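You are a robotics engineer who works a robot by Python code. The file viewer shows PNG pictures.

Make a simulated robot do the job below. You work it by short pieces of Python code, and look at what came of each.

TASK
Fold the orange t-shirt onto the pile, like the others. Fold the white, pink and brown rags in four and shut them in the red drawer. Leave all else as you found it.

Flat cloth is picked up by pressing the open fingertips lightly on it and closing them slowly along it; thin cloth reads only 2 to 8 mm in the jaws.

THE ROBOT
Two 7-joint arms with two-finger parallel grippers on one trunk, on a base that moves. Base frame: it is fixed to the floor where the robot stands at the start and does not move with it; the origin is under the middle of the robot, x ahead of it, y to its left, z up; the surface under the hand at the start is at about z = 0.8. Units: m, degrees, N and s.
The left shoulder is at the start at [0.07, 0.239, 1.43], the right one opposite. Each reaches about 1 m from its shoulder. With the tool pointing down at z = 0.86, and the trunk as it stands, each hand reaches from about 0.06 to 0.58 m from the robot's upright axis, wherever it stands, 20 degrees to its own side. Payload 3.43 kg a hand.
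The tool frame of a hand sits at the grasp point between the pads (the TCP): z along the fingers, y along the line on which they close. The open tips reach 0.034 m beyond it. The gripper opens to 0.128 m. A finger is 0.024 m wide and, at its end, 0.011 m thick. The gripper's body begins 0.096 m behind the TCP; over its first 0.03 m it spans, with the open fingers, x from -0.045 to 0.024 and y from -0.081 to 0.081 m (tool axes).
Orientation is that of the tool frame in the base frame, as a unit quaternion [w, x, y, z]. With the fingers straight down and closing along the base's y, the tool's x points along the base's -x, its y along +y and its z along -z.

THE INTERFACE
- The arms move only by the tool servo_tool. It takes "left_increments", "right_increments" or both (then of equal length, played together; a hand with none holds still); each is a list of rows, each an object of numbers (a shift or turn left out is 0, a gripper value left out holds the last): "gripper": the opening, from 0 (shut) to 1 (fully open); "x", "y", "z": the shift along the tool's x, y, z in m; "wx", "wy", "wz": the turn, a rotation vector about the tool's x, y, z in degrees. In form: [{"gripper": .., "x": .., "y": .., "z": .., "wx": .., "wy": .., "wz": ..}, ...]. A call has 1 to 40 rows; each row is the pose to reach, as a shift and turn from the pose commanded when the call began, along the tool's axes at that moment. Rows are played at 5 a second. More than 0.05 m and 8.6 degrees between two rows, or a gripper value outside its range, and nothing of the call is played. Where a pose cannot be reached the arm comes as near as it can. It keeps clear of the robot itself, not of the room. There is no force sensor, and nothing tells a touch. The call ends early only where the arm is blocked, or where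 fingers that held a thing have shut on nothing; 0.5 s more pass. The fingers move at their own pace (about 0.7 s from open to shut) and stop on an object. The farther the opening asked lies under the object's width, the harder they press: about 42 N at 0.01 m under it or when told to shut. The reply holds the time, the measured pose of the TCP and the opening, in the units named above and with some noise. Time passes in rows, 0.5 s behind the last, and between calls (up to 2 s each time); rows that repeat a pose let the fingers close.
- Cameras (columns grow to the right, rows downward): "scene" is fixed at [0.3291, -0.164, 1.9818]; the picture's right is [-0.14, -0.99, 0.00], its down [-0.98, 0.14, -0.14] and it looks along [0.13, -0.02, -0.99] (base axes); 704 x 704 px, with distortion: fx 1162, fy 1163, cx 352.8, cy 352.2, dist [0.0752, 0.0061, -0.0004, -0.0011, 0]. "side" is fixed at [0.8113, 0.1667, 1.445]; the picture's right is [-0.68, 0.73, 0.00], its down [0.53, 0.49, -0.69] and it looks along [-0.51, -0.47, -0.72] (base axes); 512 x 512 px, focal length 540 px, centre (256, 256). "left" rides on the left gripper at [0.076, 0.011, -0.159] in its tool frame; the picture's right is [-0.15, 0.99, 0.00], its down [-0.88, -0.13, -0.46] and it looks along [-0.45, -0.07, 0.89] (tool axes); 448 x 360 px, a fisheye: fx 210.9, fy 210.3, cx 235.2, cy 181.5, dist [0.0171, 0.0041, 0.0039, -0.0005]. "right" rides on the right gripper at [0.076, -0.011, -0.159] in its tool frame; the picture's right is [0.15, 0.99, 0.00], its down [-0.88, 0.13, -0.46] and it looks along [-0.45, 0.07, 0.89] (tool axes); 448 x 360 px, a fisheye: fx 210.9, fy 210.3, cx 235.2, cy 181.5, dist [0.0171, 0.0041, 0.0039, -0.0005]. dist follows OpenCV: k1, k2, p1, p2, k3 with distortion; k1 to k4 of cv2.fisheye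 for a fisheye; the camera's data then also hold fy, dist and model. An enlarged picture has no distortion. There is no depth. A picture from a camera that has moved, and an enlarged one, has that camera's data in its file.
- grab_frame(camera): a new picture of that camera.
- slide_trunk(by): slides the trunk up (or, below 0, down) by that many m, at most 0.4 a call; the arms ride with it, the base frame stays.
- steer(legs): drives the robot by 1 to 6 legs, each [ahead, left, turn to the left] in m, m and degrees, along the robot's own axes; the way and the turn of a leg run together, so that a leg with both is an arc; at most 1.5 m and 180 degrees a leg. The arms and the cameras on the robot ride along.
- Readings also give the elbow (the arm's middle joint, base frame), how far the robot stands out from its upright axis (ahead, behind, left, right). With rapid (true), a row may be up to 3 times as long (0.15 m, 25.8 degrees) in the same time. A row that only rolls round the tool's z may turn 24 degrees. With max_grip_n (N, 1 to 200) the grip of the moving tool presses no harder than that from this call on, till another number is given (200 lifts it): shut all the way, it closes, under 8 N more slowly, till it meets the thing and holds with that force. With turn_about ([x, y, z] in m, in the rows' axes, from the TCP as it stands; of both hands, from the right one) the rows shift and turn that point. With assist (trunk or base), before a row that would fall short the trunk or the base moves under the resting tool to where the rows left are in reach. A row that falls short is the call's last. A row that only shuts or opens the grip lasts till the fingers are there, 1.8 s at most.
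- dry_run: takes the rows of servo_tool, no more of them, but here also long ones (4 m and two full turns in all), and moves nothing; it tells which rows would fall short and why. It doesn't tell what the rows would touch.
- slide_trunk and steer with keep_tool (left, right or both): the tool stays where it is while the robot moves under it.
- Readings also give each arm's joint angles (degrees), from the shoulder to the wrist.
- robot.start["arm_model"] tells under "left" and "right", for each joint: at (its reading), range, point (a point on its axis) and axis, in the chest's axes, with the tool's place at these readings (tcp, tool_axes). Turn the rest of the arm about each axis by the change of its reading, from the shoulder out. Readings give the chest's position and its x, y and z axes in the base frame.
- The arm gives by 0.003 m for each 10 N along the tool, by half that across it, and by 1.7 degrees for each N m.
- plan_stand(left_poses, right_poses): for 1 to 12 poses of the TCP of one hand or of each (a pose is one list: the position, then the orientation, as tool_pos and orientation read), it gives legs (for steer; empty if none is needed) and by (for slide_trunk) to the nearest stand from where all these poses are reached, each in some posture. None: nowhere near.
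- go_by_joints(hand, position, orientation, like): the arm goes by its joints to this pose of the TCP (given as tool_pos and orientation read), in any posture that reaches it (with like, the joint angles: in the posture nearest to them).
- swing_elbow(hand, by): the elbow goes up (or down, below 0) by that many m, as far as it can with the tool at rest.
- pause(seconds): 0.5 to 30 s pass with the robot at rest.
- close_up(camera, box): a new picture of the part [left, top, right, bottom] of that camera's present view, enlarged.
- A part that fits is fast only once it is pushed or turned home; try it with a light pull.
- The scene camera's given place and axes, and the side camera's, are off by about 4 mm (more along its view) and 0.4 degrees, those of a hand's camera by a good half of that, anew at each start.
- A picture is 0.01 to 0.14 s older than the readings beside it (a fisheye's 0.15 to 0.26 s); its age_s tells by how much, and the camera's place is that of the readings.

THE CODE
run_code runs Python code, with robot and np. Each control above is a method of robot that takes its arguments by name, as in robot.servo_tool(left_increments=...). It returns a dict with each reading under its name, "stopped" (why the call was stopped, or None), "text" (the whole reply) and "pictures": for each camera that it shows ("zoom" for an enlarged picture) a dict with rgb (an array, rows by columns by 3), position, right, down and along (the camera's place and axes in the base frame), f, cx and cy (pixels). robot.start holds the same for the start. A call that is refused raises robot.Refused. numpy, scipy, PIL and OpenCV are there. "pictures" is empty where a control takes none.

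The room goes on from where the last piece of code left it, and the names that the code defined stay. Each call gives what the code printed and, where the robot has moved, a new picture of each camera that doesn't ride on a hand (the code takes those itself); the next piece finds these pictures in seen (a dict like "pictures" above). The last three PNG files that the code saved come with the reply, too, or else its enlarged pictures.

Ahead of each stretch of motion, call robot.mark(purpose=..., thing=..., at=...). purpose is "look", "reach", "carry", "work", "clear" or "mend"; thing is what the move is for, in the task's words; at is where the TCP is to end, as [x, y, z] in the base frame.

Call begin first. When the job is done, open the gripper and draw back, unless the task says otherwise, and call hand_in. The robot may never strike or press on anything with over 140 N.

Request:
begin()

```text
The code runs in /workdir/runs/start0.
t: 0.0
left_tool_pos: [0.5954, -0.0912, 0.9443]
left_orientation: [-0.001, 0.0, 1.0, 0.001]
left_width: 0.128
left_joint angles: [46.1, -4.4, -57.2, 70.6, 35.8, -100.3, 56.1]
left_elbow: [0.388, 0.179, 1.148]
right_tool_pos: [0.4155, -0.4068, 0.9878]
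right_orientation: [0.0, 0.0, 1.0, 0.001]
right_width: 0.128
right_joint angles: [13.3, 62.9, -31.0, 122.9, 59.3, -91.8, 42.9]
right_elbow: [0.146, -0.613, 1.232]
trunk travel left (down, up): [-0.91, 0.03]
robot x, y, heading: [0.002, -0.0, -0.1]
stands out: [0.65, 0.3, 0.3, 0.7]
chest position: [0.0047, -0.003, 1.4297]
chest axes: [[1.0, 0.0, -0.0033], [0.0, 1.0, 0.0021], [0.0033, -0.0021, 1.0]]
at 0 s; pictures: scene, side
```

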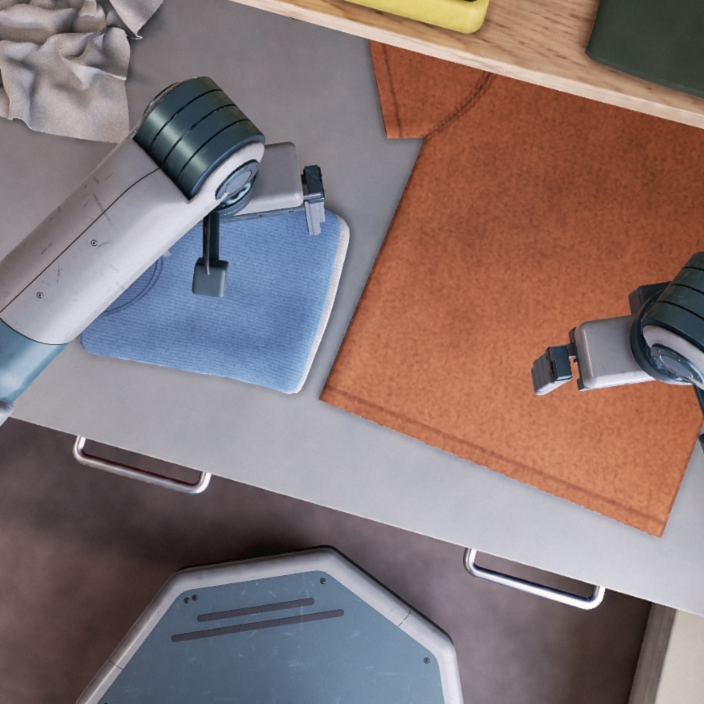

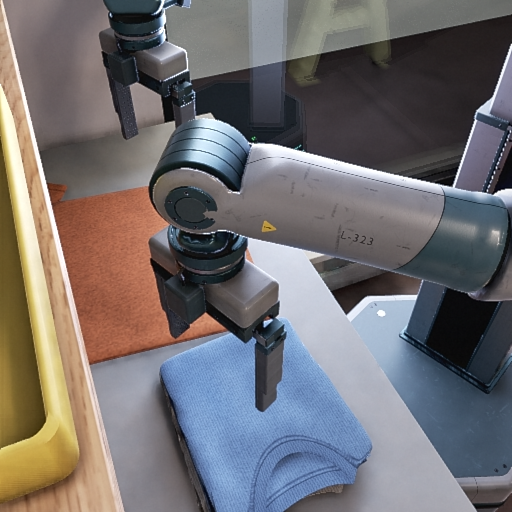

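```python
import numpy as np, cv2
from PIL import Image
print(robot.start.keys())
for k,v in robot.start.items():
    if k not in('pictures','text'): print(k,v)
def save(p,name,scale=1):
    im=Image.fromarray(p['rgb'])
    if scale!=1: im=im.resize((int(im.width*scale),int(im.height*scale)),Image.LANCZOS)
    im.save(name)
L=robot.grab_frame(camera='left'); R=robot.grab_frame(camera='right')
print(L['text'])
pl=L['pictures']['left']; pr=R['pictures']['right']
print({k:v for k,v in pl.items() if k!='rgb'})
print({k:v for k,v in pr.items() if k!='rgb'})
save(pl,'l.png',2); save(pr,'r.png',2)
```

```text
dict_keys(['stopped', 'text', 't', 'left_tool_pos', 'left_orientation', 'left_width', 'left_joint angles', 'left_elbow', 'right_tool_pos', 'right_orientation', 'right_width', 'right_joint angles', 'right_elbow', 'trunk travel left (down, up)', 'robot x, y, heading', 'stands out', 'chest position', 'chest axes', 'pictures', 'arm_model'])
stopped None
t 0.0
left_tool_pos [0.5954, -0.0912, 0.9443]
left_orientation [-0.001, 0.0, 1.0, 0.001]
left_width 0.128
left_joint angles [46.1, -4.4, -57.2, 70.6, 35.8, -100.3, 56.1]
left_elbow [0.388, 0.179, 1.148]
right_tool_pos [0.4155, -0.4068, 0.9878]
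right_orientation [0.0, 0.0, 1.0, 0.001]
right_width 0.128
right_joint angles [13.3, 62.9, -31.0, 122.9, 59.3, -91.8, 42.9]
right_elbow [0.146, -0.613, 1.232]
trunk travel left (down, up) [-0.91, 0.03]
robot x, y, heading [0.002, -0.0, -0.1]
stands out [0.65, 0.3, 0.3, 0.7]
chest position [0.0047, -0.003, 1.4297]
chest axes [[1.0, 0.0, -0.0033], [0.0, 1.0, 0.0021], [0.0033, -0.0021, 1.0]]
arm_model {'left': {'at': [46.1, -4.42, -57.21, 70.57, 35.84, -100.28, 56.08], 'range': [[-66.0, 170.0], [-23.0, 147.0], [-147.0, 147.0], [2.0, 144.0], [-164.0, 164.0], [-115.0, 115.0], [-172.0, 172.0]], 'point': [[0.0653, 0.1663, 0.0002], [0.0653, 0.2425, 0.0001], [0.1579, 0.2324, -0.0885], [0.3847, 0.1815, -0.2807], [0.4624, 0.1003, -0.2869], [0.5879, -0.0864, -0.2448], [0.5882, -0.0866, -0.2998]], 'axis': [[0.0, -1.0, 0.0021], [0.6911, 0.0015, 0.7228], [-0.7206, 0.0786, 0.6888], [-0.6111, -0.5412, -0.5776], [-0.5484, 0.8157, -0.184], [-0.8296, -0.5584, -0.0026], [-0.0053, 0.0032, 1.0]], 'slides': [False, False, False, False, False, False, False], 'tcp': [0.5892, -0.0872, -0.4808], 'tool_axes': [[-1.0, -0.0005, -0.0053], [-0.0005, 1.0, -0.0032], [0.0053, -0.0032, -1.0]]}, 'right': {'at': [13.3, 62.9, -30.96, 122.92, 59.34, -91.77, 42.88], 'range': [[-66.0, 170.0], [-23.0, 147.0], [-147.0, 147.0], [2.0, 144.0], [-164.0, 164.0], [-115.0, 115.0], [-172.0, 172.0]], 'point': [[0.0653, -0.1602, 0.0009], [0.0653, -0.2364, 0.0011], [0.0789, -0.3509, -0.0556], [0.1415, -0.6105, -0.1959], [0.2399, -0.5575, -0.2087], [0.4074, -0.4017, -0.2011], [0.4078, -0.4019, -0.2561]], 'axis': [[0.0, -1.0, 0.0021], [-0.9724, -0.0005, -0.2333], [0.1062, -0.8912, -0.441], [0.3222, -0.3887, 0.8632], [0.7319, 0.6806, 0.0333], [0.6808, -0.7324, 0.0067], [0.0064, -0.0032, -1.0]], 'slides': [False, False, False, False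, False, False, False], 'tcp': [0.4089, -0.4025, -0.4371], 'tool_axes': [[-1.0, -0.0005, -0.0064], [-0.0005, 1.0, -0.0033], [0.0064, -0.0032, -1.0]]}}
taken
{'position': array([ 0.5183, -0.0798,  1.104 ]), 'right': array([1.464e-01, 9.892e-01, 4.000e-04]), 'down': array([ 0.8812, -0.1307,  0.4543]), 'along': array([ 0.4494, -0.0662, -0.8909]), 'f': 210.9, 'cx': 235.2, 'cy': 181.5, 'fy': 210.3, 'dist': array([ 0.0171,  0.0041,  0.0039, -0.0005]), 'model': 'fisheye', 'age_s': 0.172}
{'position': array([ 0.3396, -0.4183,  1.1482]), 'right': array([-1.462e-01,  9.892e-01,  8.000e-04]), 'down': array([0.8806, 0.1298, 0.4559]), 'along': array([ 0.4508,  0.0675, -0.89  ]), 'f': 210.9, 'cx': 235.2, 'cy': 181.5, 'fy': 210.3, 'dist': array([ 0.0171,  0.0041,  0.0039, -0.0005]), 'model': 'fisheye', 'age_s': 0.242}
at 0 s; pictures: l.png, r.png
```

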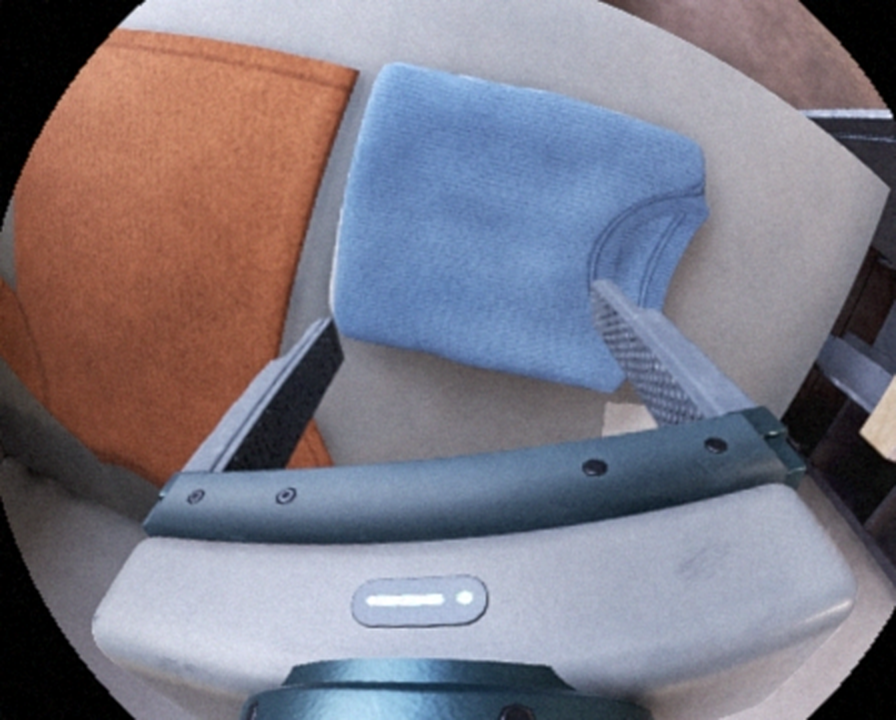

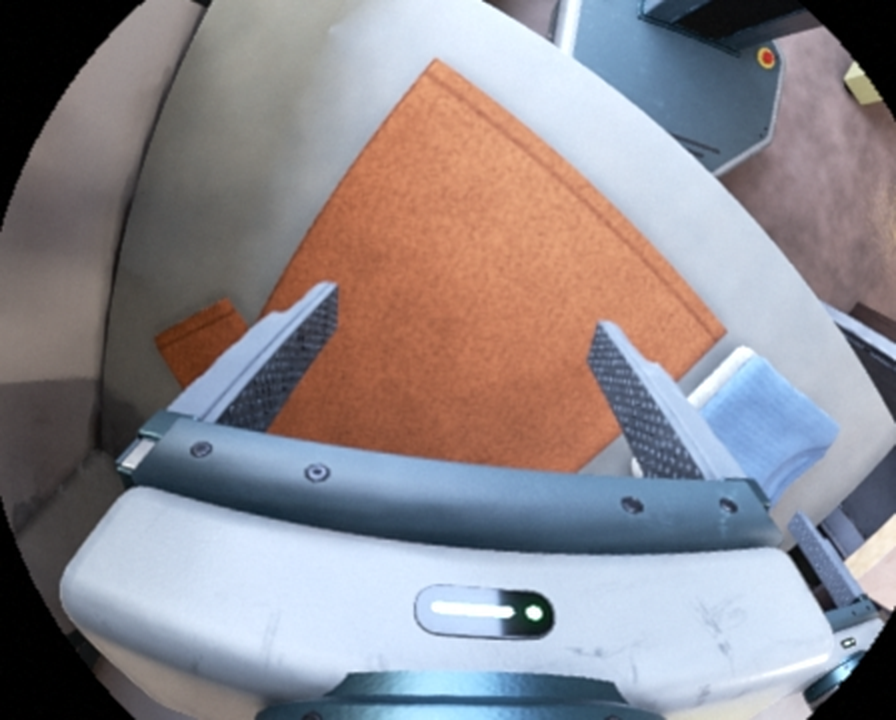

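```python
S0=robot.start['pictures']['scene']; D0=robot.start['pictures']['side']
print({k:v for k,v in S0.items() if k!='rgb'})
print({k:v for k,v in D0.items() if k!='rgb'})
def camR(p): return np.array([p['right'],p['down'],p['along']],float)
def Kof(p): return np.array([[p['f'],0,p['cx']],[0,p.get('fy',p['f']),p['cy']],[0,0,1.]])
def rays(p,uv):
    uv=np.array(uv,float).reshape(-1,1,2); K=Kof(p)
    d=p.get('dist',None)
    if d is None: n=(uv.reshape(-1,2)-[p['cx'],p['cy']])/[K[0,0],K[1,1]]; v=np.c_[n,np.ones(len(n))]
    elif p.get('model')=='fisheye':
        m=(uv.reshape(-1,2)-[p['cx'],p['cy']])/[K[0,0],K[1,1]]; td=np.linalg.norm(m,axis=1)+1e-12; t=td.copy(); d=np.array(d)
        for i in range(20):
            t=t-(t*(1+d[0]*t**2+d[1]*t**4+d[2]*t**6+d[3]*t**8)-td)/(1+3*d[0]*t**2+5*d[1]*t**4+7*d[2]*t**6+9*d[3]*t**8)
        v=np.c_[m/td[:,None]*np.sin(t)[:,None],np.cos(t)]
    else:
        n=cv2.undistortPoints(uv,K,np.array(d,float)).reshape(-1,2); v=np.c_[n,np.ones(len(n))]
    v=v@camR(p); return v/np.linalg.norm(v,axis=1)[:,None]
def onz(p,uv,z):
    r=rays(p,uv); o=np.array(p['position'],float); t=(z-o[2])/r[:,2]; return o+r*t[:,None]
def proj(p,P):
    P=np.array(P,float).reshape(-1,3); c=(P-np.array(p['position']))@camR(p).T; K=Kof(p); d=p.get('dist',None)
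    if p.get('model')=='fisheye':
        r=np.hypot(c[:,0],c[:,1])+1e-12; t=np.arctan2(r,c[:,2]); td=t*(1+d[0]*t**2+d[1]*t**4+d[2]*t**6+d[3]*t**8); m=c[:,:2]/r[:,None]*td[:,None]
    else:
        m=c[:,:2]/c[:,2:3]
        if d is not None:
            x,y=m.T; r2=x*x+y*y; k=1+d[0]*r2+d[1]*r2**2+d[4]*r2**3
            m=np.c_[x*k+2*d[2]*x*y+d[3]*(r2+2*x*x), y*k+d[2]*(r2+2*y*y)+2*d[3]*x*y]
    return m*[K[0,0],K[1,1]]+[p['cx'],p['cy']]
def tri(*obs):
    A=np.zeros((3,3));b=np.zeros(3);L=[]
    for p,uv in obs:
        r=rays(p,[uv])[0];o=np.array(p['position'],float);M=np.eye(3)-np.outer(r,r);A+=M;b+=M@o;L.append((M,o))
    X=np.linalg.solve(A,b); return X,[float(np.linalg.norm(M@(X-o))) for M,o in L]
def zoom(cam,box,name=None):
    z=robot.close_up(camera=cam,box=box)['pictures']['zoom']
    if name: save(z,name)
    return z
np.set_printoptions(precision=4,suppress=True)
z1=zoom('scene',[0,0,240,240],'z1.png'); print(z1['rgb'].shape)
z2=zoom('scene',[40,170,380,510],'z2.png')
z3=zoom('side',[130,290,400,512],'z3.png')
```

```text
{'position': array([ 0.3291, -0.164 ,  1.9818]), 'right': array([-0.1434, -0.9897,  0.    ]), 'down': array([-0.9805,  0.1421, -0.136 ]), 'along': array([ 0.1346, -0.0195, -0.9907]), 'f': 1162.0, 'cx': 352.8, 'cy': 352.2, 'fy': 1163.0, 'dist': array([ 0.0752,  0.0061, -0.0004, -0.0011,  0.    ]), 'model': 'radial', 'age_s': 0.069}
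{'position': array([0.8113, 0.1667, 1.445 ]), 'right': array([-0.6835,  0.73  ,  0.    ]), 'down': array([ 0.5267,  0.4931, -0.6924]), 'along': array([-0.5055, -0.4733, -0.7215]), 'f': 539.9, 'cx': 256.0, 'cy': 256.0, 'age_s': 0.115}
(704, 704, 3)
at 0 s; pictures: z1.png, z2.png, z3.png
```

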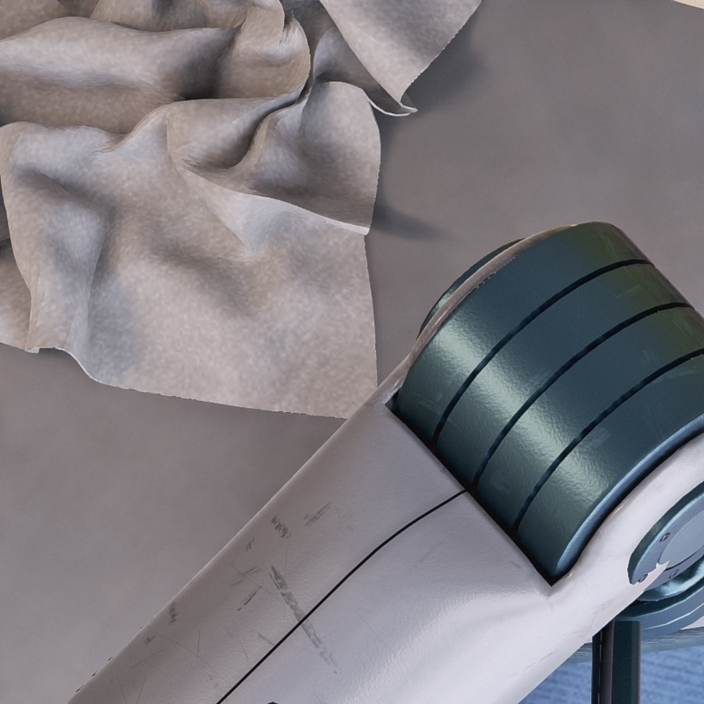

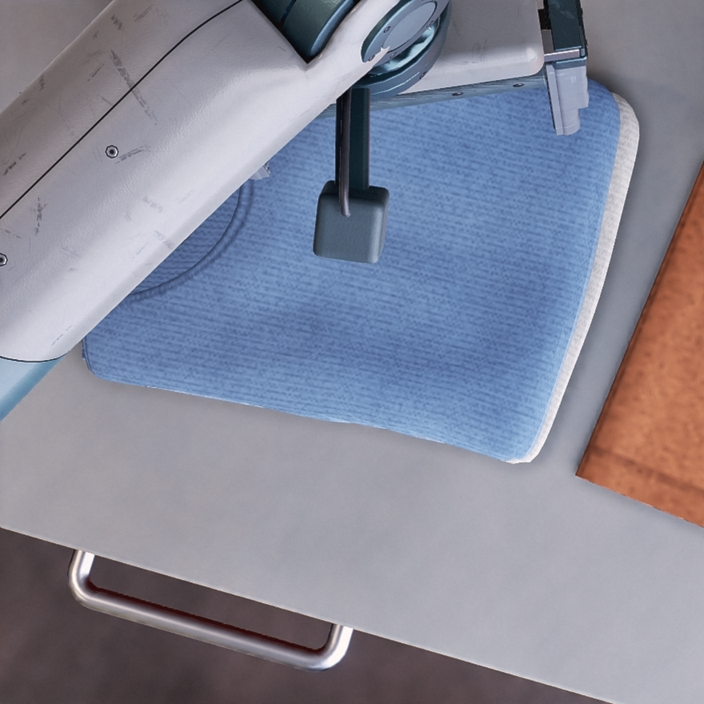

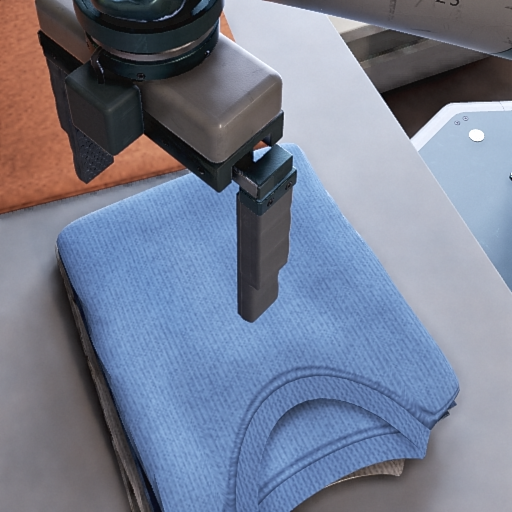

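```python
print(tri((S0,(319,398.5)),(pl,(358.5/2,70/2)),(pr,(726/2,332/2))))
print(tri((S0,(661,537)),(pr,(435/2,58/2))))
for n,uv in dict(hemL=(319,398.5),hemR=(661,537),pitL=(423,138),slvL=(386,138),edge1=(11,417),edge2=(704,616),pile1=(298,393),pile2=(82,349),pile3=(349,222)).items():
    print(n,onz(S0,[uv],0.8)[0])
for n,uv in dict(slvR1=(228,299),slvR2=(155,338),pitR=(250,325),hemR=(435,58),hemL=(726,332)).items():
    print(n,onz(pr,[np.array(uv)/2],0.8)[0])
def ortho(p,x0,x1,y0,y1,z,res=0.001,grid=True):
    # picture up = +x, left = +y
    xs=np.arange(x1,x0,-res); ys=np.arange(y1,y0,-res)
    X,Y=np.meshgrid(xs,ys,indexing='ij'); P=np.c_[X.ravel(),Y.ravel(),np.full(X.size,z)]
    uv=proj(p,P).astype(np.float32).reshape(X.shape+(2,))
    front=((P-np.array(p['position']))@np.array(p['along'])>0.0).reshape(X.shape)
    im=cv2.remap(p['rgb'],uv[...,0],uv[...,1],cv2.INTER_LINEAR); im[~front]=0
    im=np.ascontiguousarray(im)
    if grid:
        for x in np.arange(np.ceil(x0*10)/10,x1,0.1):
            r=int((x1-x)/res); cv2.line(im,(0,r),(im.shape[1],r),(0,255,0),1); cv2.putText(im,'%.1f'%x,(2,r-2),0,0.4,(255,255,0),1)
        for y in np.arange(np.ceil(y0*10)/10,y1,0.1):
            c=int((y1-y)/res); cv2.line(im,(c,0),(c,im.shape[0]),(0,255,0),1); cv2.putText(im,'%.1f'%y,(c+2,12),0,0.4,(255,255,0),1)
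    return im
Image.fromarray(ortho(S0,0,1.1,-0.9,0.5,0.8,0.0014)).save('o1.png')
Image.fromarray(ortho(pr,0,1.1,-0.9,0.5,0.8,0.0014)).save('o2.png')
Image.fromarray(ortho(D0,0,1.1,-0.9,0.5,0.8,0.0014)).save('o3.png')
```

```text
(array([ 0.4421, -0.1455,  0.8075]), [0.0046512815626980125, 0.004436883612817019, 0.001669311398493158])
(array([ 0.2643, -0.4552,  0.8344]), [0.00156309079132558, 0.0015630907913255965])
hemL [ 0.4474 -0.1463  0.8   ]
hemR [ 0.2613 -0.4652  0.8   ]
pitL [ 0.7036 -0.2928  0.8   ]
slvL [ 0.7092 -0.2544  0.8   ]
edge1 [0.4738 0.1643 0.8   ]
edge2 [ 0.1802 -0.4926  0.8   ]
pile1 [ 0.4561 -0.1258  0.8   ]
pile2 [0.5326 0.0862 0.8   ]
pile3 [ 0.6256 -0.203   0.8   ]
slvR1 [ 0.4814 -0.6325  0.8   ]
slvR2 [ 0.5357 -0.737   0.8   ]
pitR [ 0.5061 -0.6093  0.8   ]
hemR [ 0.2571 -0.4578  0.8   ]
hemL [ 0.4434 -0.1415  0.8   ]
at 0 s; pictures: o1.png, o2.png, o3.png
```

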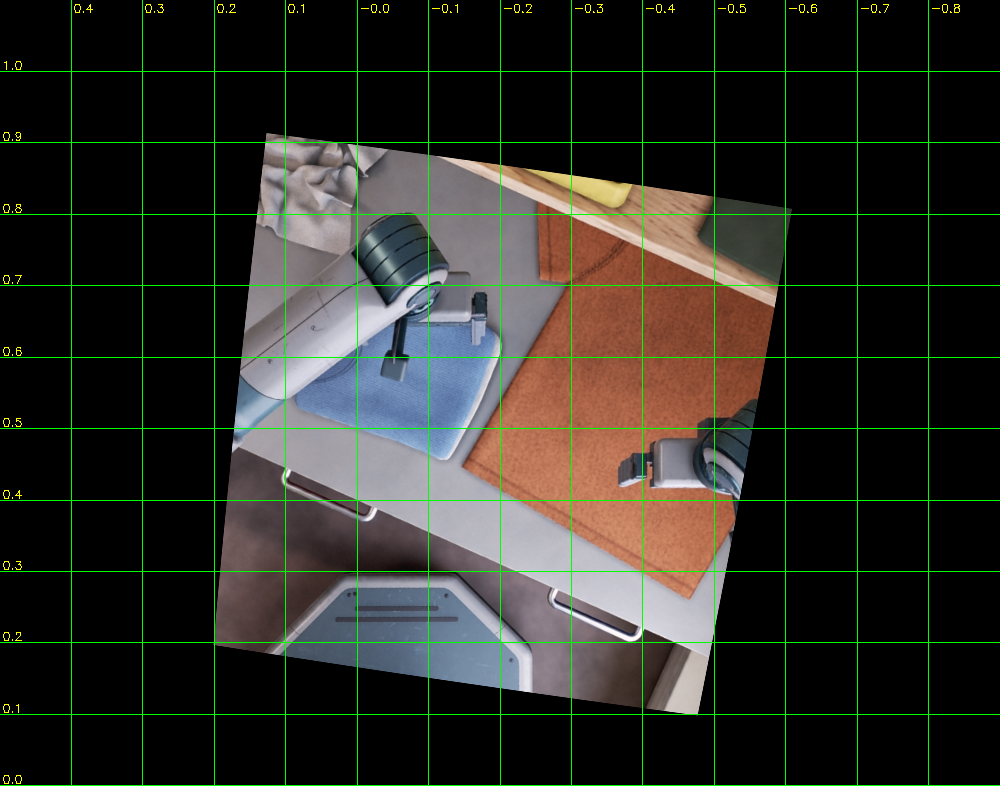

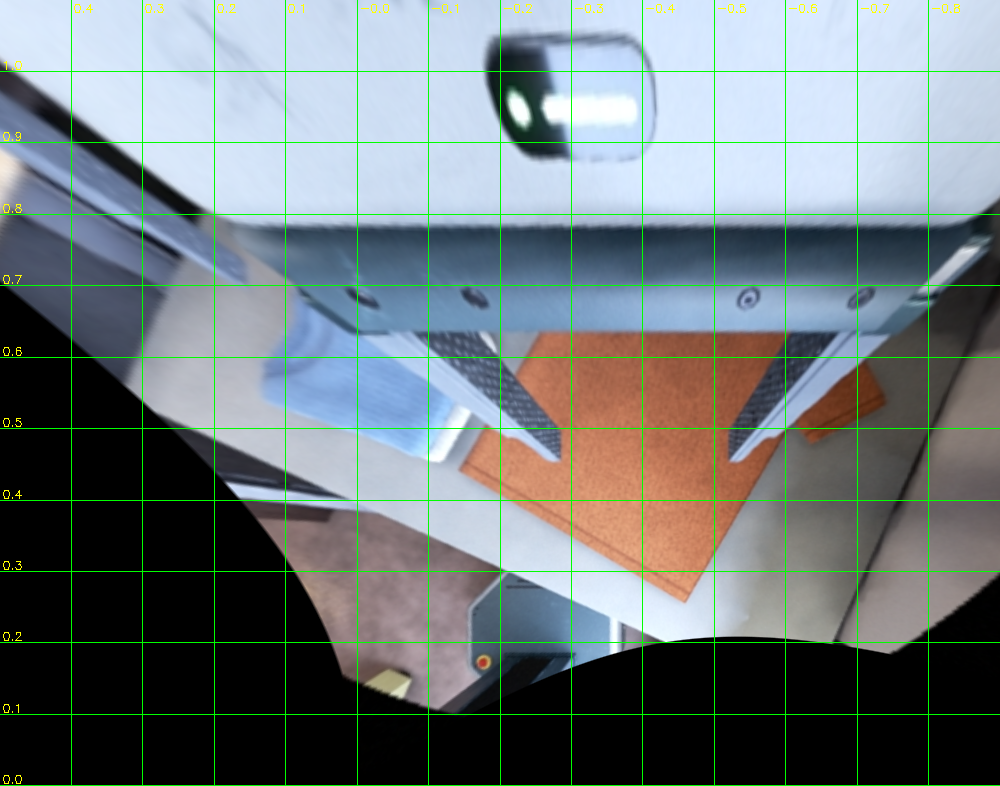

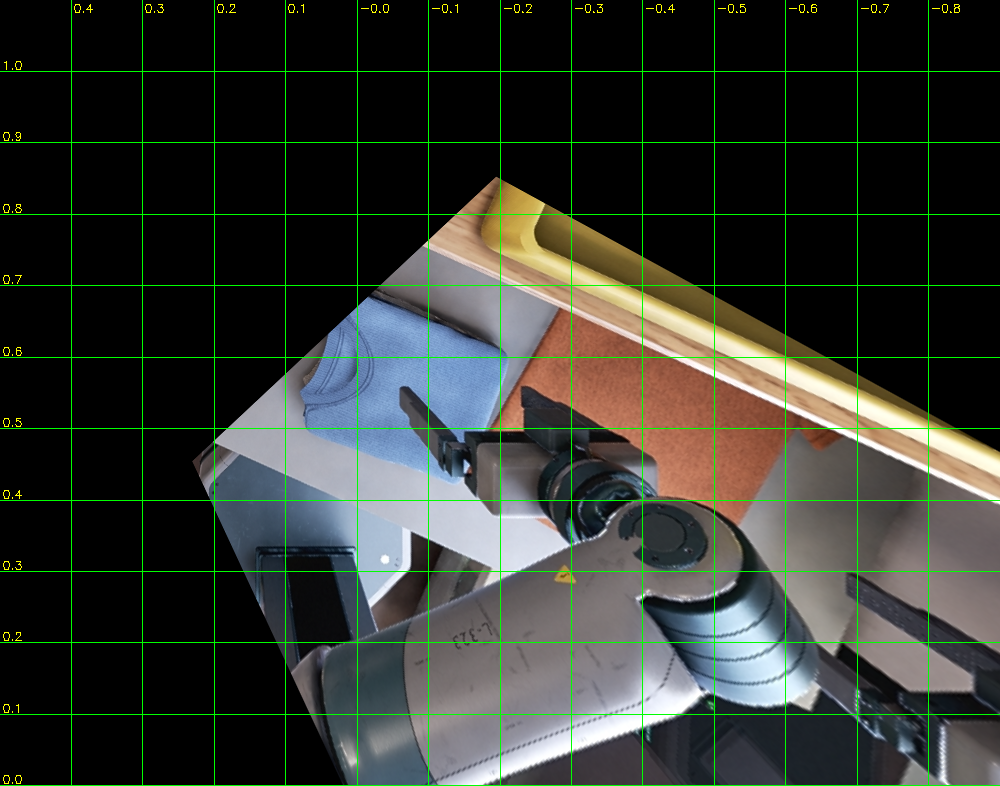

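```python
th=np.radians(-24.1); A=np.array([np.cos(th),np.sin(th),0]); B=np.array([-np.sin(th),np.cos(th),0]); Z=np.array([0,0,1.])
TM=np.array([A,B,Z])
def T(P): return np.array(P,float)@TM.T   # base->table
def W(p): return np.array(p,float)@TM     # table->base
# shelf edge as intersection of planes
def plane(p,uv1,uv2):
    r=rays(p,[uv1,uv2]); n=np.cross(r[0],r[1]); n/=np.linalg.norm(n); return n, n@np.array(p['position'])
n1,d1=plane(S0,(228,0),(704,128)); n2,d2=plane(D0,(3,0),(123,512))
for b in (0.3,0,-0.3):
    X=np.linalg.solve(np.array([n1,n2,B]),[d1,d2,b]); print(T(X))
zoom('side',[0,0,256,256],'z1.png'); zoom('side',[256,0,512,256],'z2.png'); zoom('scene',[352,0,704,352],'z3.png')
```

```text
[0.6956 0.3    1.1779]
[0.6943 0.     1.1821]
[ 0.6931 -0.3     1.1863]
at 0 s; pictures: z1.png, z2.png, z3.png
```

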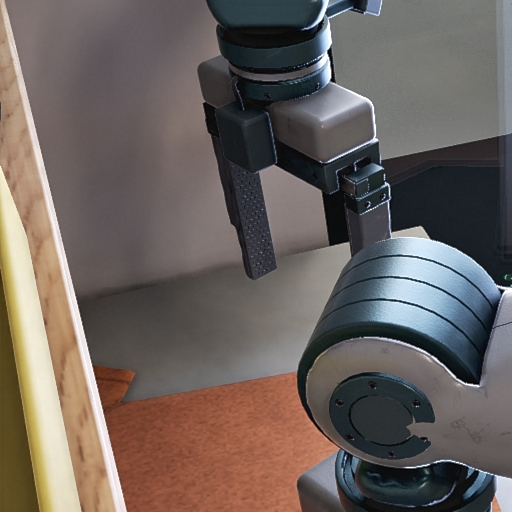

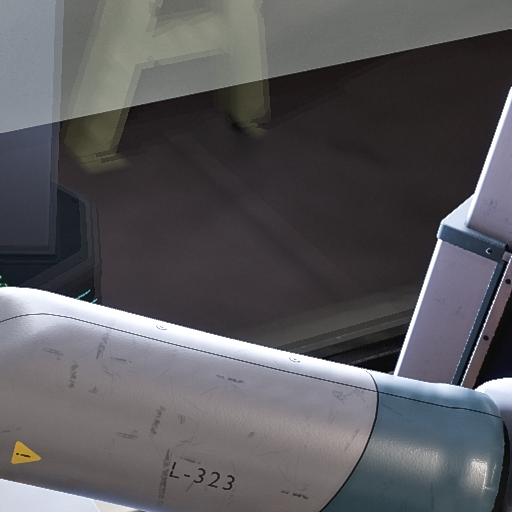

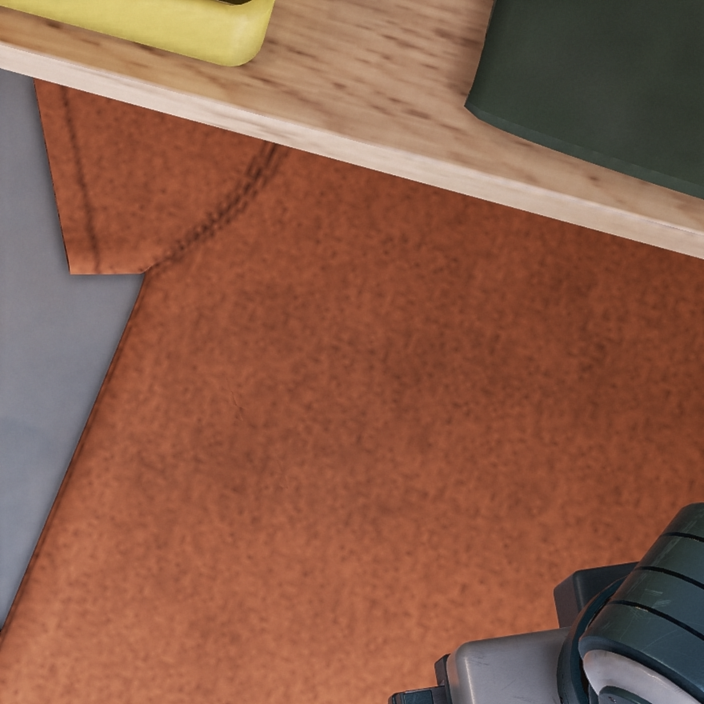

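```python
print('side table right edge',T(onz(D0,[(40,150),(120,132),(212.5,114)],0.803)))
print('right cam table edge',T(onz(pr,np.array([(205,8),(160,120),(120,250),(103,400)])/2,0.803)))
print('left cam',T(onz(pl,np.array([(600,0),(800,113),(888,185),(830,320),(790,405)])/2,0.803)))
print('floor right',T(onz(S0,[(653,604),(628,704),(677,612),(655,704)],0.0)))
print('floor side',T(onz(D0,[(335,305),(455,262)],0.0)))
print('table front side cam',T(onz(D0,[(335,300),(475,510)],0.803)))
# pile corners
for n,o in dict(nr=((S0,(292,392)),(D0,(286,318)),(pl,(392/2,63/2))), fr=((S0,(335,214)),(D0,(161,365)),(pl,(343/2,335/2))), nl=((S0,(82,347)),(D0,(371,446)),(pl,(703/2,145/2)))).items():
    X,e=tri(*o); print(n,T(X),e)
zoom('scene',[430,500,704,704],'z1.png'); zoom('side',[280,220,480,420],'z2.png'); zoom('scene',[50,400,230,520],'z3.png')
```

```text
side table right edge [[ 0.7228 -0.5296  0.803 ]
 [ 0.5583 -0.531   0.803 ]
 [ 0.3543 -0.5218  0.803 ]]
right cam table edge [[ 0.4625 -0.5245  0.803 ]
 [ 0.5714 -0.5194  0.803 ]
 [ 0.7131 -0.5234  0.803 ]
 [ 0.9319 -0.5216  0.803 ]]
left cam [[0.3595 0.1902 0.803 ]
 [0.3619 0.3758 0.803 ]
 [0.3608 0.5134 0.803 ]
 [0.5118 0.5086 0.803 ]
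 [0.6105 0.518  0.803 ]]
floor right [[ 0.3598 -0.5355  0.    ]
 [ 0.1935 -0.5333  0.    ]
 [ 0.3583 -0.5764  0.    ]
 [ 0.2059 -0.5753 -0.    ]]
floor side [[-0.0234 -0.4772  0.    ]
 [-0.5262 -0.4842  0.    ]]
table front side cam [[0.3587 0.0481 0.803 ]
 [0.3594 0.3802 0.803 ]]
nr [0.459  0.0767 0.8448] [0.005049767103885125, 0.0024108810325795672, 0.0026900899021852815]
fr [0.641  0.0832 0.8424] [0.006527691622171752, 0.0031211664308767924, 0.003666794118275999]
nl [0.4449 0.2817 0.8425] [0.006179068991655045, 0.0012857032752780029, 0.006089415667450683]
at 0 s; pictures: z1.png, z2.png, z3.png
```

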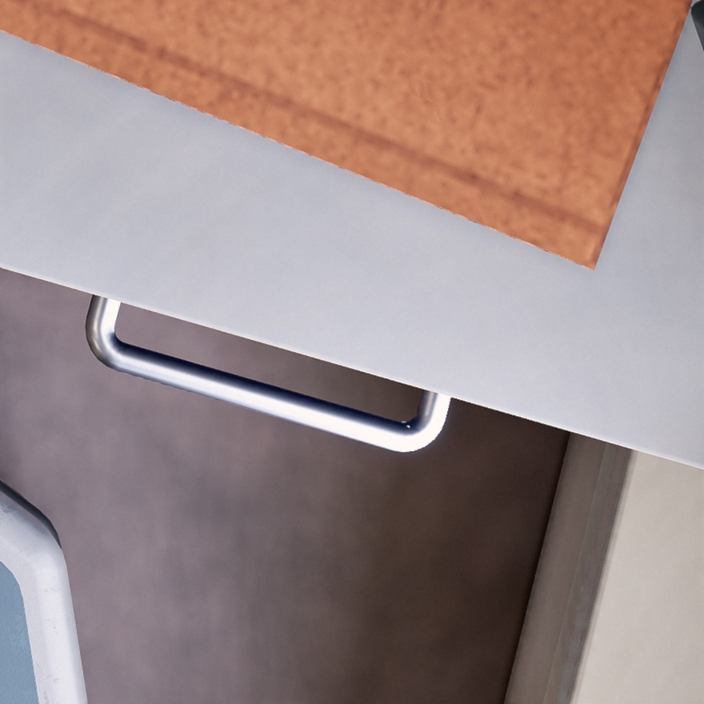

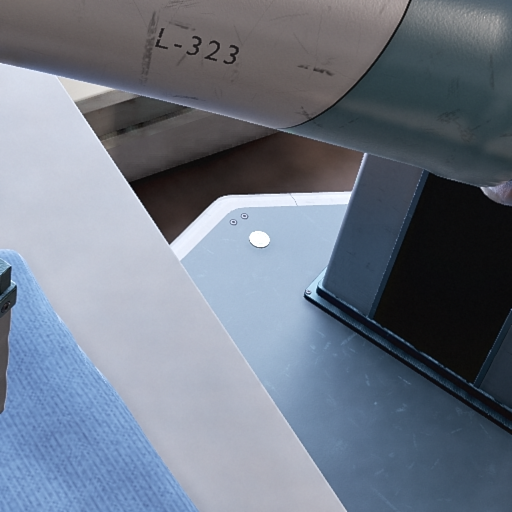

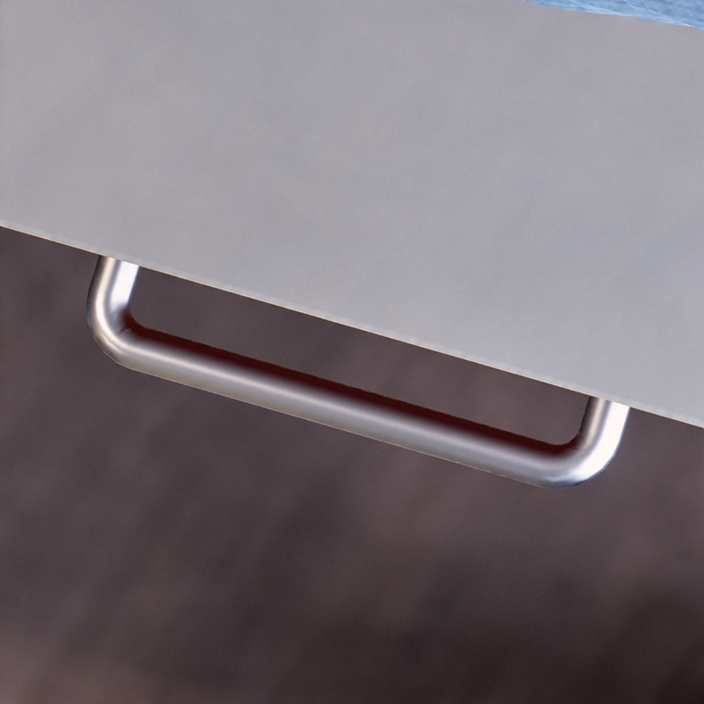

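```python
from scipy.spatial.transform import Rotation as Ro, Slerp
from scipy.optimize import least_squares
AM=robot.start['arm_model']
ST=dict(robot.start)
def q2R(q): return Ro.from_quat([q[1],q[2],q[3],q[0]]).as_matrix()
def R2q(R): x=Ro.from_matrix(R).as_quat(); return [float(x[3]),float(x[0]),float(x[1]),float(x[2])]
def rot(ax,deg): return Ro.from_rotvec(np.array(ax,float)/np.linalg.norm(ax)*np.radians(deg)).as_matrix()
def chest_now(): return np.array(ST['chest position'],float), np.array(ST['chest axes'],float).T
def fk(h,q,chest=None):
    m=AM[h]; R=np.eye(3); t=np.zeros(3); pts=[]
    for i in range(7):
        p=np.array(m['point'][i]); pts.append(R@p+t)
        Ri=rot(m['axis'][i],q[i]-m['at'][i]); t=R@(p-Ri@p)+t; R=R@Ri
    tcp=R@np.array(m['tcp'])+t; Rt=R@np.array(m['tool_axes']).T
    c,C=chest if chest is not None else chest_now()
    return C@tcp+c, C@Rt, np.array(pts)@C.T+c
for h in('left','right'):
    p,Rr,pts=fk(h,ST[h+'_joint angles']); print(h,p,ST[h+'_tool_pos'],pts[3],ST[h+'_elbow']); print(T(pts))
print(np.array(ST['chest axes']))
# tool orientation in table frame: yaw (deg, left +) of 'forward', tilt forward, side lean, flip => camera on the far side
R0=np.diag([-1.,1,-1])
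def ori(yaw=0,tilt=0,lean=0,roll=0):
    # lean>0: fingers point to the left (of the yawed frame)
    return TM.T@rot([0,0,1],yaw)@rot([1,0,0],lean)@rot([0,1,0],-tilt)@R0@rot([0,0,1],roll)
CMD={h:[np.array(ST[h+'_tool_pos'],float),q2R(ST[h+'_orientation'])] for h in('left','right')}
GR={'left':1.0,'right':1.0}
def rows_of(h,poses):
    p0,Rc=CMD[h]; out=[]
    for p,R,g in poses:
        d=Rc.T@(p-p0); w=np.degrees(Ro.from_matrix(Rc.T@R).as_rotvec())
        r=dict(x=float(d[0]),y=float(d[1]),z=float(d[2]),wx=float(w[0]),wy=float(w[1]),wz=float(w[2]))
        if g is not None: r['gripper']=float(np.clip(g,0,1))
        out.append(r)
    return out
r=robot.dry_run(left_increments=rows_of('left',[(W([0.62,0.16,0.98]),ori(0,40),None)]))
print(r['text']); print(r.keys())
```

```text
left [ 0.5925 -0.0889  0.9469] [0.5954, -0.0912, 0.9443] [0.3885 0.1792 1.1481] [0.388, 0.179, 1.148]
[[-0.0028  0.1776  1.43  ]
 [-0.0339  0.2472  1.4301]
 [ 0.0544  0.2759  1.3412]
 [ 0.2814  0.3223  1.1481]
 [ 0.3855  0.2799  1.1415]
 [ 0.5765  0.1607  1.1829]
 [ 0.5766  0.1607  1.1279]]
right [ 0.412  -0.4048  0.9901] [0.4155, -0.4068, 0.9878] [ 0.1455 -0.6131  1.232 ] [0.146, -0.613, 1.232]
[[ 0.1305 -0.1204  1.43  ]
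 [ 0.1617 -0.1899  1.4301]
 [ 0.2206 -0.2889  1.3731]
 [ 0.3832 -0.5002  1.232 ]
 [ 0.4513 -0.4116  1.2189]
 [ 0.5406 -0.201   1.2262]
 [ 0.5409 -0.2011  1.1712]]
[[ 1.      0.     -0.0033]
 [ 0.      1.      0.0021]
 [ 0.0033 -0.0021  1.    ]]
every row is in reach
dict_keys(['stopped', 'text', 'every row is in reach', 'pictures'])
at 0 s; pictures: scene, side
```

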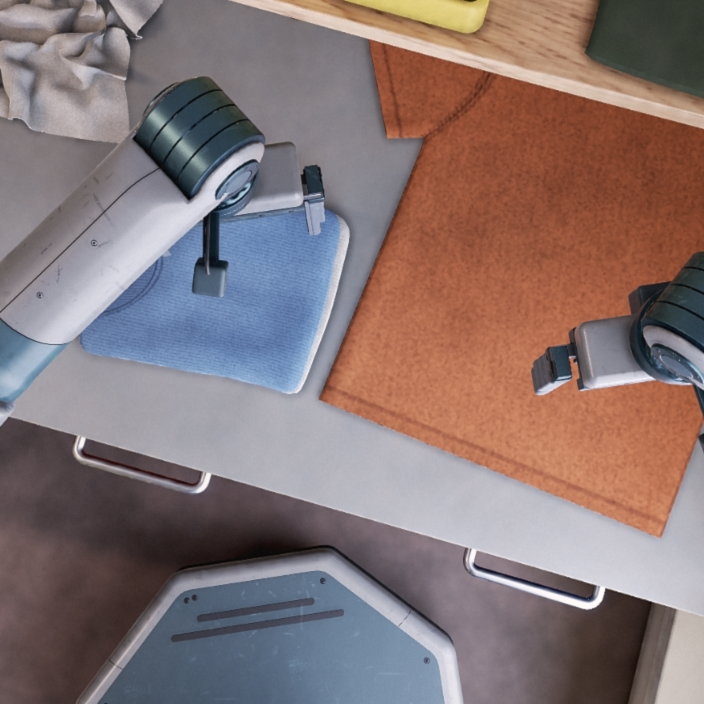

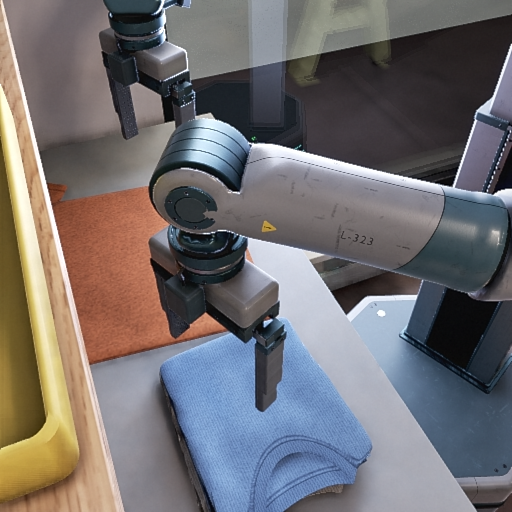

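```python
CAMT={}
for h,p in(('left',pl),('right',pr)):
    t,R=CMD[h]; CAMT[h]=(R.T@(np.array(p['position'])-t), camR(p)@R, p)
    print(CAMT[h][0],CAMT[h][1])
def campred(h,pos,R):
    o,C,p=CAMT[h]; q=dict(p); q['position']=pos+R@o; M=C@R.T; q['right'],q['down'],q['along']=M; return q
pts=dict(rag=(0.8,0.4,0.81),ragfar=(0.98,0.5,0.81),collar=(0.92,-0.18,0.8),shL=(0.92,0.0,0.8),slR=(0.85,-0.45,0.8),left=(0.6,0.9,0.8))
ims=[]
for pos,o in(((0.66,0.14,1.0),(0,40)),((0.68,0.14,1.02),(0,50)),((0.68,0.14,1.06),(0,55))):
    c=campred('left',W(pos),ori(*o)); im=pl['rgb'].copy(); print(T(c['position']))
    for n,P in pts.items():
        u=proj(c,W(P))[0]; cv2.circle(im,(int(u[0]),int(u[1])),3,(255,0,0),-1); cv2.putText(im,n,(int(u[0]),int(u[1])),0,0.4,(0,255,0),1)
    ims.append(im)
Image.fromarray(np.hstack(ims)).save('a.png')
```

```text
[ 0.0774  0.0117 -0.1595] [[-0.1464  0.9892  0.0013]
 [-0.8803 -0.1298 -0.4563]
 [-0.4512 -0.068   0.8899]]
[ 0.0759 -0.0112 -0.1604] [[ 0.1462  0.9892  0.0012]
 [-0.8806  0.1307 -0.4556]
 [-0.4508  0.0657  0.8901]]
[0.4982 0.1517 1.0724]
[0.508  0.1517 1.0632]
[0.5049 0.1517 1.0881]
at 0 s; pictures: a.png
```

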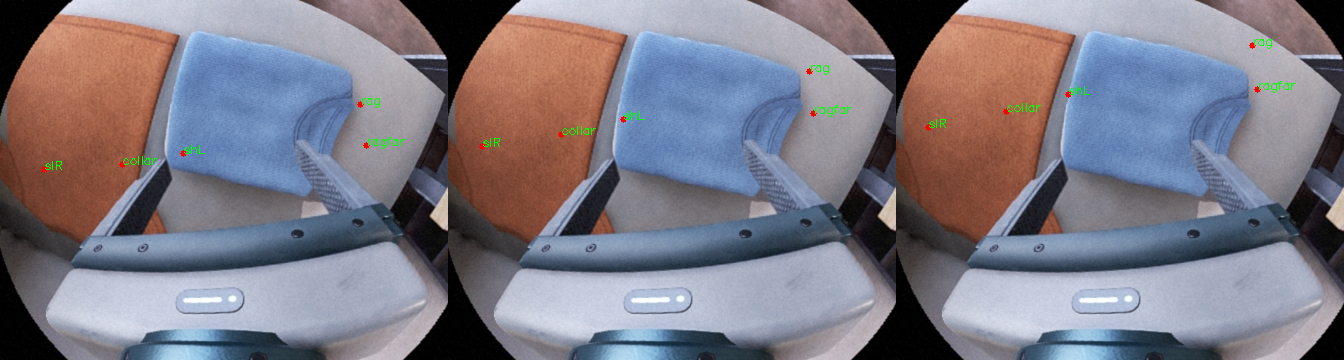

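```python
from scipy.interpolate import PchipInterpolator, CubicSpline
from scipy.spatial.transform import RotationSpline
LOG=[]
def upd(r):
    for k,v in r.items():
        if k not in('pictures',): ST[k]=v
def resync(h=None):
    for k in ([h] if h else ['left','right']):
        CMD[k]=[np.array(ST[k+'_tool_pos'],float),q2R(ST[k+'_orientation'])]
def status():
    print('t',ST['t'],'stopped',ST['stopped'],'robot',T(list(ST['robot x, y, heading'][:2])+[0])[:2],round(ST['robot x, y, heading'][2]+24.1,1),'chest z',ST['chest position'][2])
    for h in('left','right'):
        print(' ',h,'tcp',T(ST[h+'_tool_pos']),'cmd',T(CMD[h][0]),'rerr %.1f'%np.degrees(Ro.from_matrix(CMD[h][1].T@q2R(ST[h+'_orientation'])).magnitude()),'w',ST[h+'_width'],'elb',T(ST[h+'_elbow']),ST[h+'_joint angles'])
def keyfn(h,keys,ts=None):
    # keys: (pos in table frame, R or None, grip or None); starts from the commanded pose
    P=[CMD[h][0]];Rs=[CMD[h][1]];G=[GR[h]]
    for k in keys:
        P.append(W(k[0]) if k[0] is not None else P[-1]); Rs.append(k[1] if len(k)>1 and k[1] is not None else Rs[-1]); G.append(k[2] if len(k)>2 and k[2] is not None else G[-1])
    P=np.array(P); rr=Ro.from_matrix(np.array(Rs))
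    if ts is None:
        d=np.maximum(np.linalg.norm(np.diff(P,axis=0),axis=1)/0.05,np.degrees((rr[:-1].inv()*rr[1:]).magnitude())/8.6)+0.3
        ts=np.r_[0,np.cumsum(d)]/d.sum()
    else: ts=np.r_[0,ts]
    fp=PchipInterpolator(ts,T(P)); fr=Slerp(ts,rr)
    return lambda s:(W(fp(s)),fr(np.clip(s,0,1)).as_matrix(),float(np.interp(s,ts,G)))
def ease(n,a=0.25,b=0.25):
    u=(np.arange(n)+0.5)/n; v=np.ones(n)
    if a>0: v=np.minimum(v,np.sin(np.clip(u/a,0,1)*np.pi/2))
    if b>0: v=np.minimum(v,np.sin(np.clip((1-u)/b,0,1)*np.pi/2))
    return np.cumsum(v)/v.sum()
def sample(fns,v=0.035,w=7.5,n=None,a=0.25,b=0.25):
    for m in ([n] if n else range(1,161)):
        out={h:[f(min(s,1.0)) for s in ease(m,a,b)] for h,f in fns.items()}; ok=True
        for h,ps in out.items():
            P=np.array([CMD[h][0]]+[p[0] for p in ps]); rr=Ro.from_matrix(np.array([CMD[h][1]]+[p[1] for p in ps]))
            if np.linalg.norm(np.diff(P,axis=0),axis=1).max()>v or np.degrees((rr[:-1].inv()*rr[1:]).magnitude()).max()>w: ok=False
        if ok or n: return out
    raise Exception('too long')
def plan(left=None,right=None,ts=None,**kw):
    fns={}
    for h,k in(('left',left),('right',right)):
        if k is not None: fns[h]=k if callable(k) else keyfn(h,k,ts)
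    return sample(fns,**kw)
def dry(pl_):
    n=len(next(iter(pl_.values()))); idx=np.unique(np.linspace(0,n-1,min(n,40)).round().astype(int))
    r=robot.dry_run(**{h+'_increments':rows_of(h,[ps[i] for i in idx]) for h,ps in pl_.items()}); print(n,'rows:',r['text']); return r
def play(pl_,quiet=False,**kw):
    n=len(next(iter(pl_.values())))
    for i in range(0,n,40):
        r=robot.servo_tool(**{h+'_increments':rows_of(h,ps[i:i+40]) for h,ps in pl_.items()},**kw); upd(r)
        for h,ps in pl_.items():
            p=ps[i:i+40][-1]; CMD[h]=[p[0].copy(),p[1].copy()]
            if p[2] is not None: GR[h]=p[2]
        LOG.append({k:v for k,v in r.items() if k!='pictures'})
        if r['stopped']:
            print('STOPPED',r['text']); break
    if not quiet: status()
    return r
def mark(purpose,thing,at): robot.mark(purpose=purpose,thing=thing,at=[float(x) for x in W(at)])
def cam(h,name=None,scale=2):
    p=robot.grab_frame(camera=h)['pictures'][h]
    if name: save(p,name,scale)
    return p
P_=plan(left=[((0.66,0.14,1.0),ori(0,40))]); dry(P_)
mark('look','orange t-shirt and rags',(0.66,0.14,1.0))
r=play(P_); print(r['text'])
pl1=cam('left','l.png',2.5)
```

```text
8 rows: every row is in reach
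t 2.8 stopped None robot [0.0018 0.0008] 24.0 chest z 1.4306
  left tcp [0.6589 0.1413 1.0011] cmd [0.66 0.14 1.  ] rerr 0.3 w 0.128 elb [0.2572 0.3703 1.139 ] [45.7, 3.2, -68.5, 87.9, 14.3, -73.5, 48.4]
  right tcp [ 0.5456 -0.2015  0.9879] cmd [ 0.5454 -0.2017  0.9878] rerr 0.1 w 0.128 elb [ 0.3836 -0.5     1.232 ] [13.3, 62.8, -31.0, 122.7, 59.4, -91.7, 42.7]
t: 2.8
left_tool_pos: [0.6592, -0.1401, 1.0011]
left_orientation: [0.337, 0.195, 0.918, -0.072]
left_width: 0.128
left_joint angles: [45.7, 3.2, -68.5, 87.9, 14.3, -73.5, 48.4]
left_elbow: [0.386, 0.233, 1.139]
right_tool_pos: [0.4158, -0.4067, 0.9879]
right_orientation: [-0.001, 0.0, 1.0, 0.001]
right_width: 0.128
right_joint angles: [13.3, 62.8, -31.0, 122.7, 59.4, -91.7, 42.7]
right_elbow: [0.146, -0.613, 1.232]
left joints allow a turn about the tool's z of: [300.0, -80.0]
trunk travel left (down, up): [-0.91, 0.03]
robot x, y, heading: [0.002, -0.0, -0.1]
stands out: [0.72, 0.3, 0.31, 0.7]
chest position: [0.0045, -0.0028, 1.4306]
chest axes: [[1.0, 0.0, -0.0032], [0.0, 1.0, 0.0019], [0.0032, -0.0019, 1.0]]
at 3 s; pictures: scene, side, l.png
```

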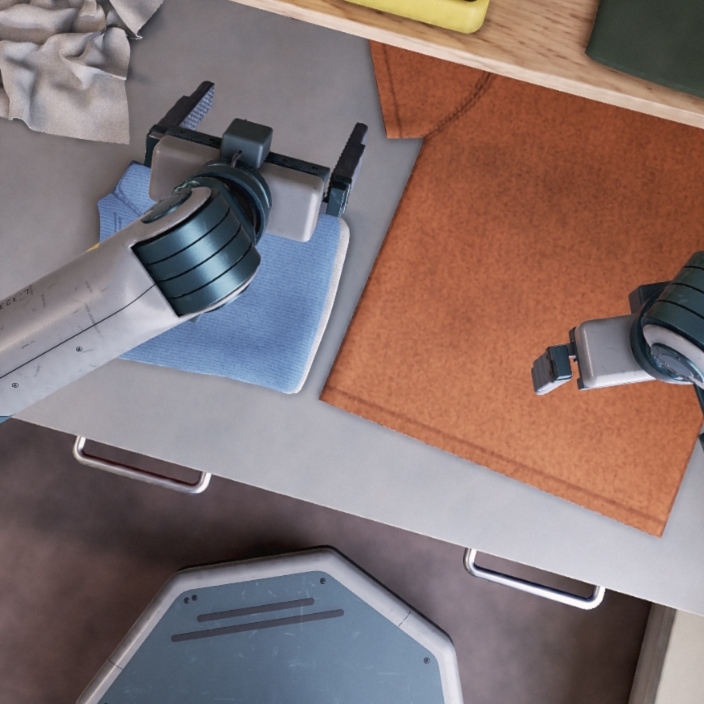

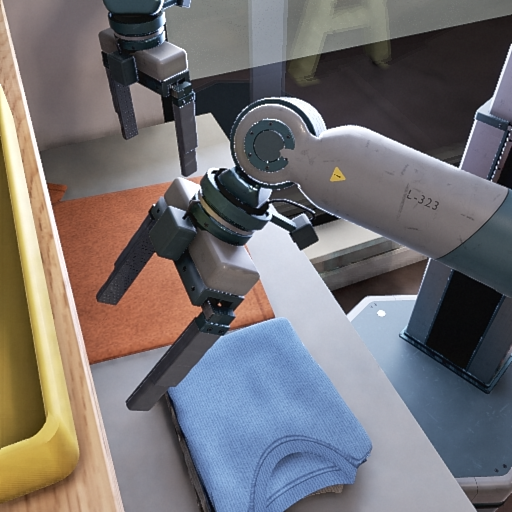

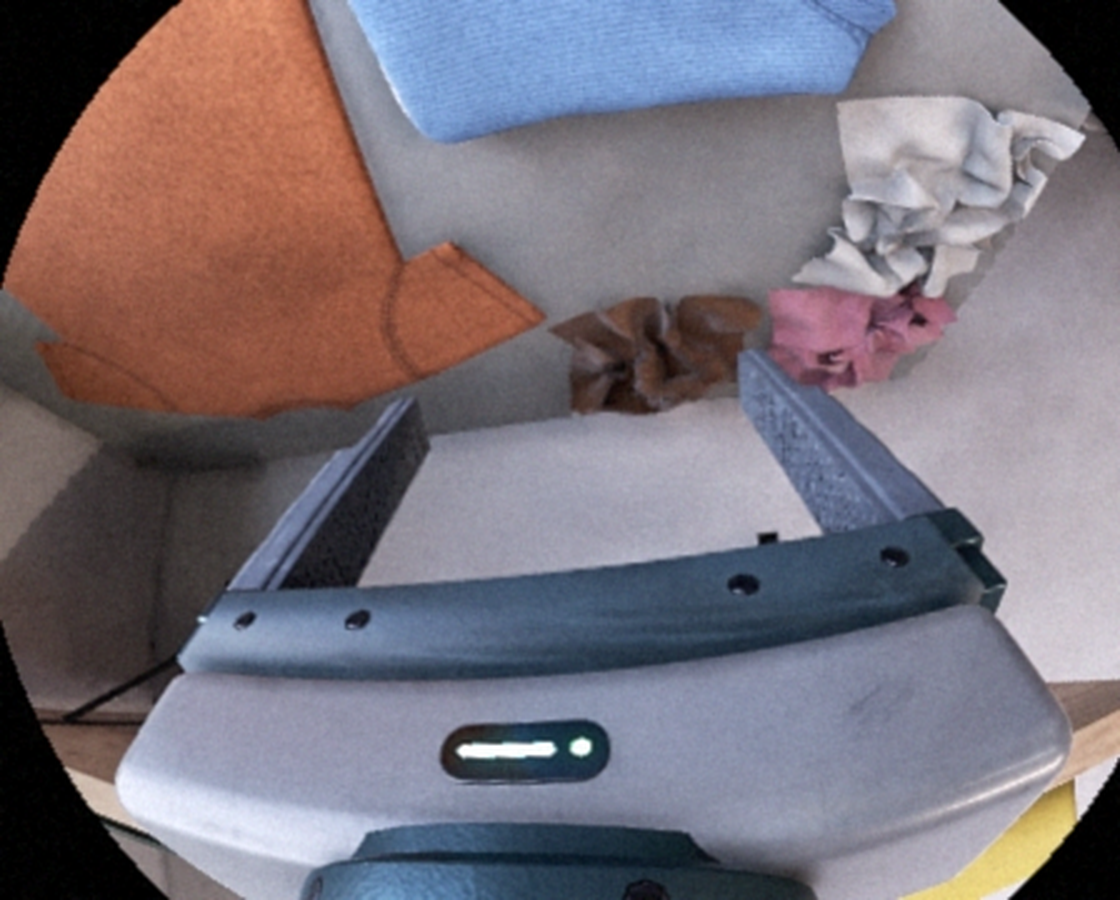

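```python
ZT=0.803
def orthoT(p,a0,a1,b0,b1,z=None,res=0.001,grid=0.1,gain=1.0):
    z=ZT if z is None else z
    xs=np.arange(a1,a0,-res); ys=np.arange(b1,b0,-res)
    X,Y=np.meshgrid(xs,ys,indexing='ij'); P=W(np.c_[X.ravel(),Y.ravel(),np.full(X.size,z)])
    uv=proj(p,P).astype(np.float32).reshape(X.shape+(2,))
    front=((P-np.array(p['position']))@np.array(p['along'])>0.0).reshape(X.shape)
    im=cv2.remap(p['rgb'],uv[...,0],uv[...,1],cv2.INTER_CUBIC); im[~front]=0
    im=np.ascontiguousarray(np.clip(im*gain,0,255).astype(np.uint8))
    if grid:
        ov=im.copy()
        for x in np.arange(np.ceil(a0/grid-1e-6)*grid,a1,grid):
            r=int(round((a1-x)/res)); cv2.line(ov,(0,r),(im.shape[1],r),(0,255,0),1); cv2.putText(im,'%.2f'%x,(2,r-2),0,0.4,(255,255,0),1); cv2.putText(ov,'%.2f'%x,(2,r-2),0,0.4,(255,255,0),1)
        for y in np.arange(np.ceil(b0/grid-1e-6)*grid,b1,grid):
            c=int(round((b1-y)/res)); cv2.line(ov,(c,0),(c,im.shape[0]),(0,255,0),1); cv2.putText(im,'%.2f'%y,(c+2,12),0,0.4,(255,255,0),1); cv2.putText(ov,'%.2f'%y,(c+2,12),0,0.4,(255,255,0),1)
        im=cv2.addWeighted(im,0.65,ov,0.35,0)
    return im
def sv(im,name): Image.fromarray(im).save(name)
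sv(orthoT(pl1,0.3,1.2,-0.6,0.65,res=0.001,gain=1.3),'o1.png')
zc=zoom('left',[40,110,180,200],'z1.png'); zr=zoom('left',[210,20,448,200],'z2.png')
print({k:v for k,v in zc.items() if k!='rgb'},zc['rgb'].shape)
```

```text
{'position': array([ 0.5155, -0.0638,  1.0733]), 'right': array([0.5045, 0.8584, 0.0936]), 'down': array([ 0.2918, -0.2715,  0.9171]), 'along': array([ 0.8126, -0.4353, -0.3875]), 'f': 412.5, 'cx': 558.4, 'cy': 301.2, 'age_s': 0.193} (448, 448, 3)
at 3 s; pictures: o1.png, z1.png, z2.png
```

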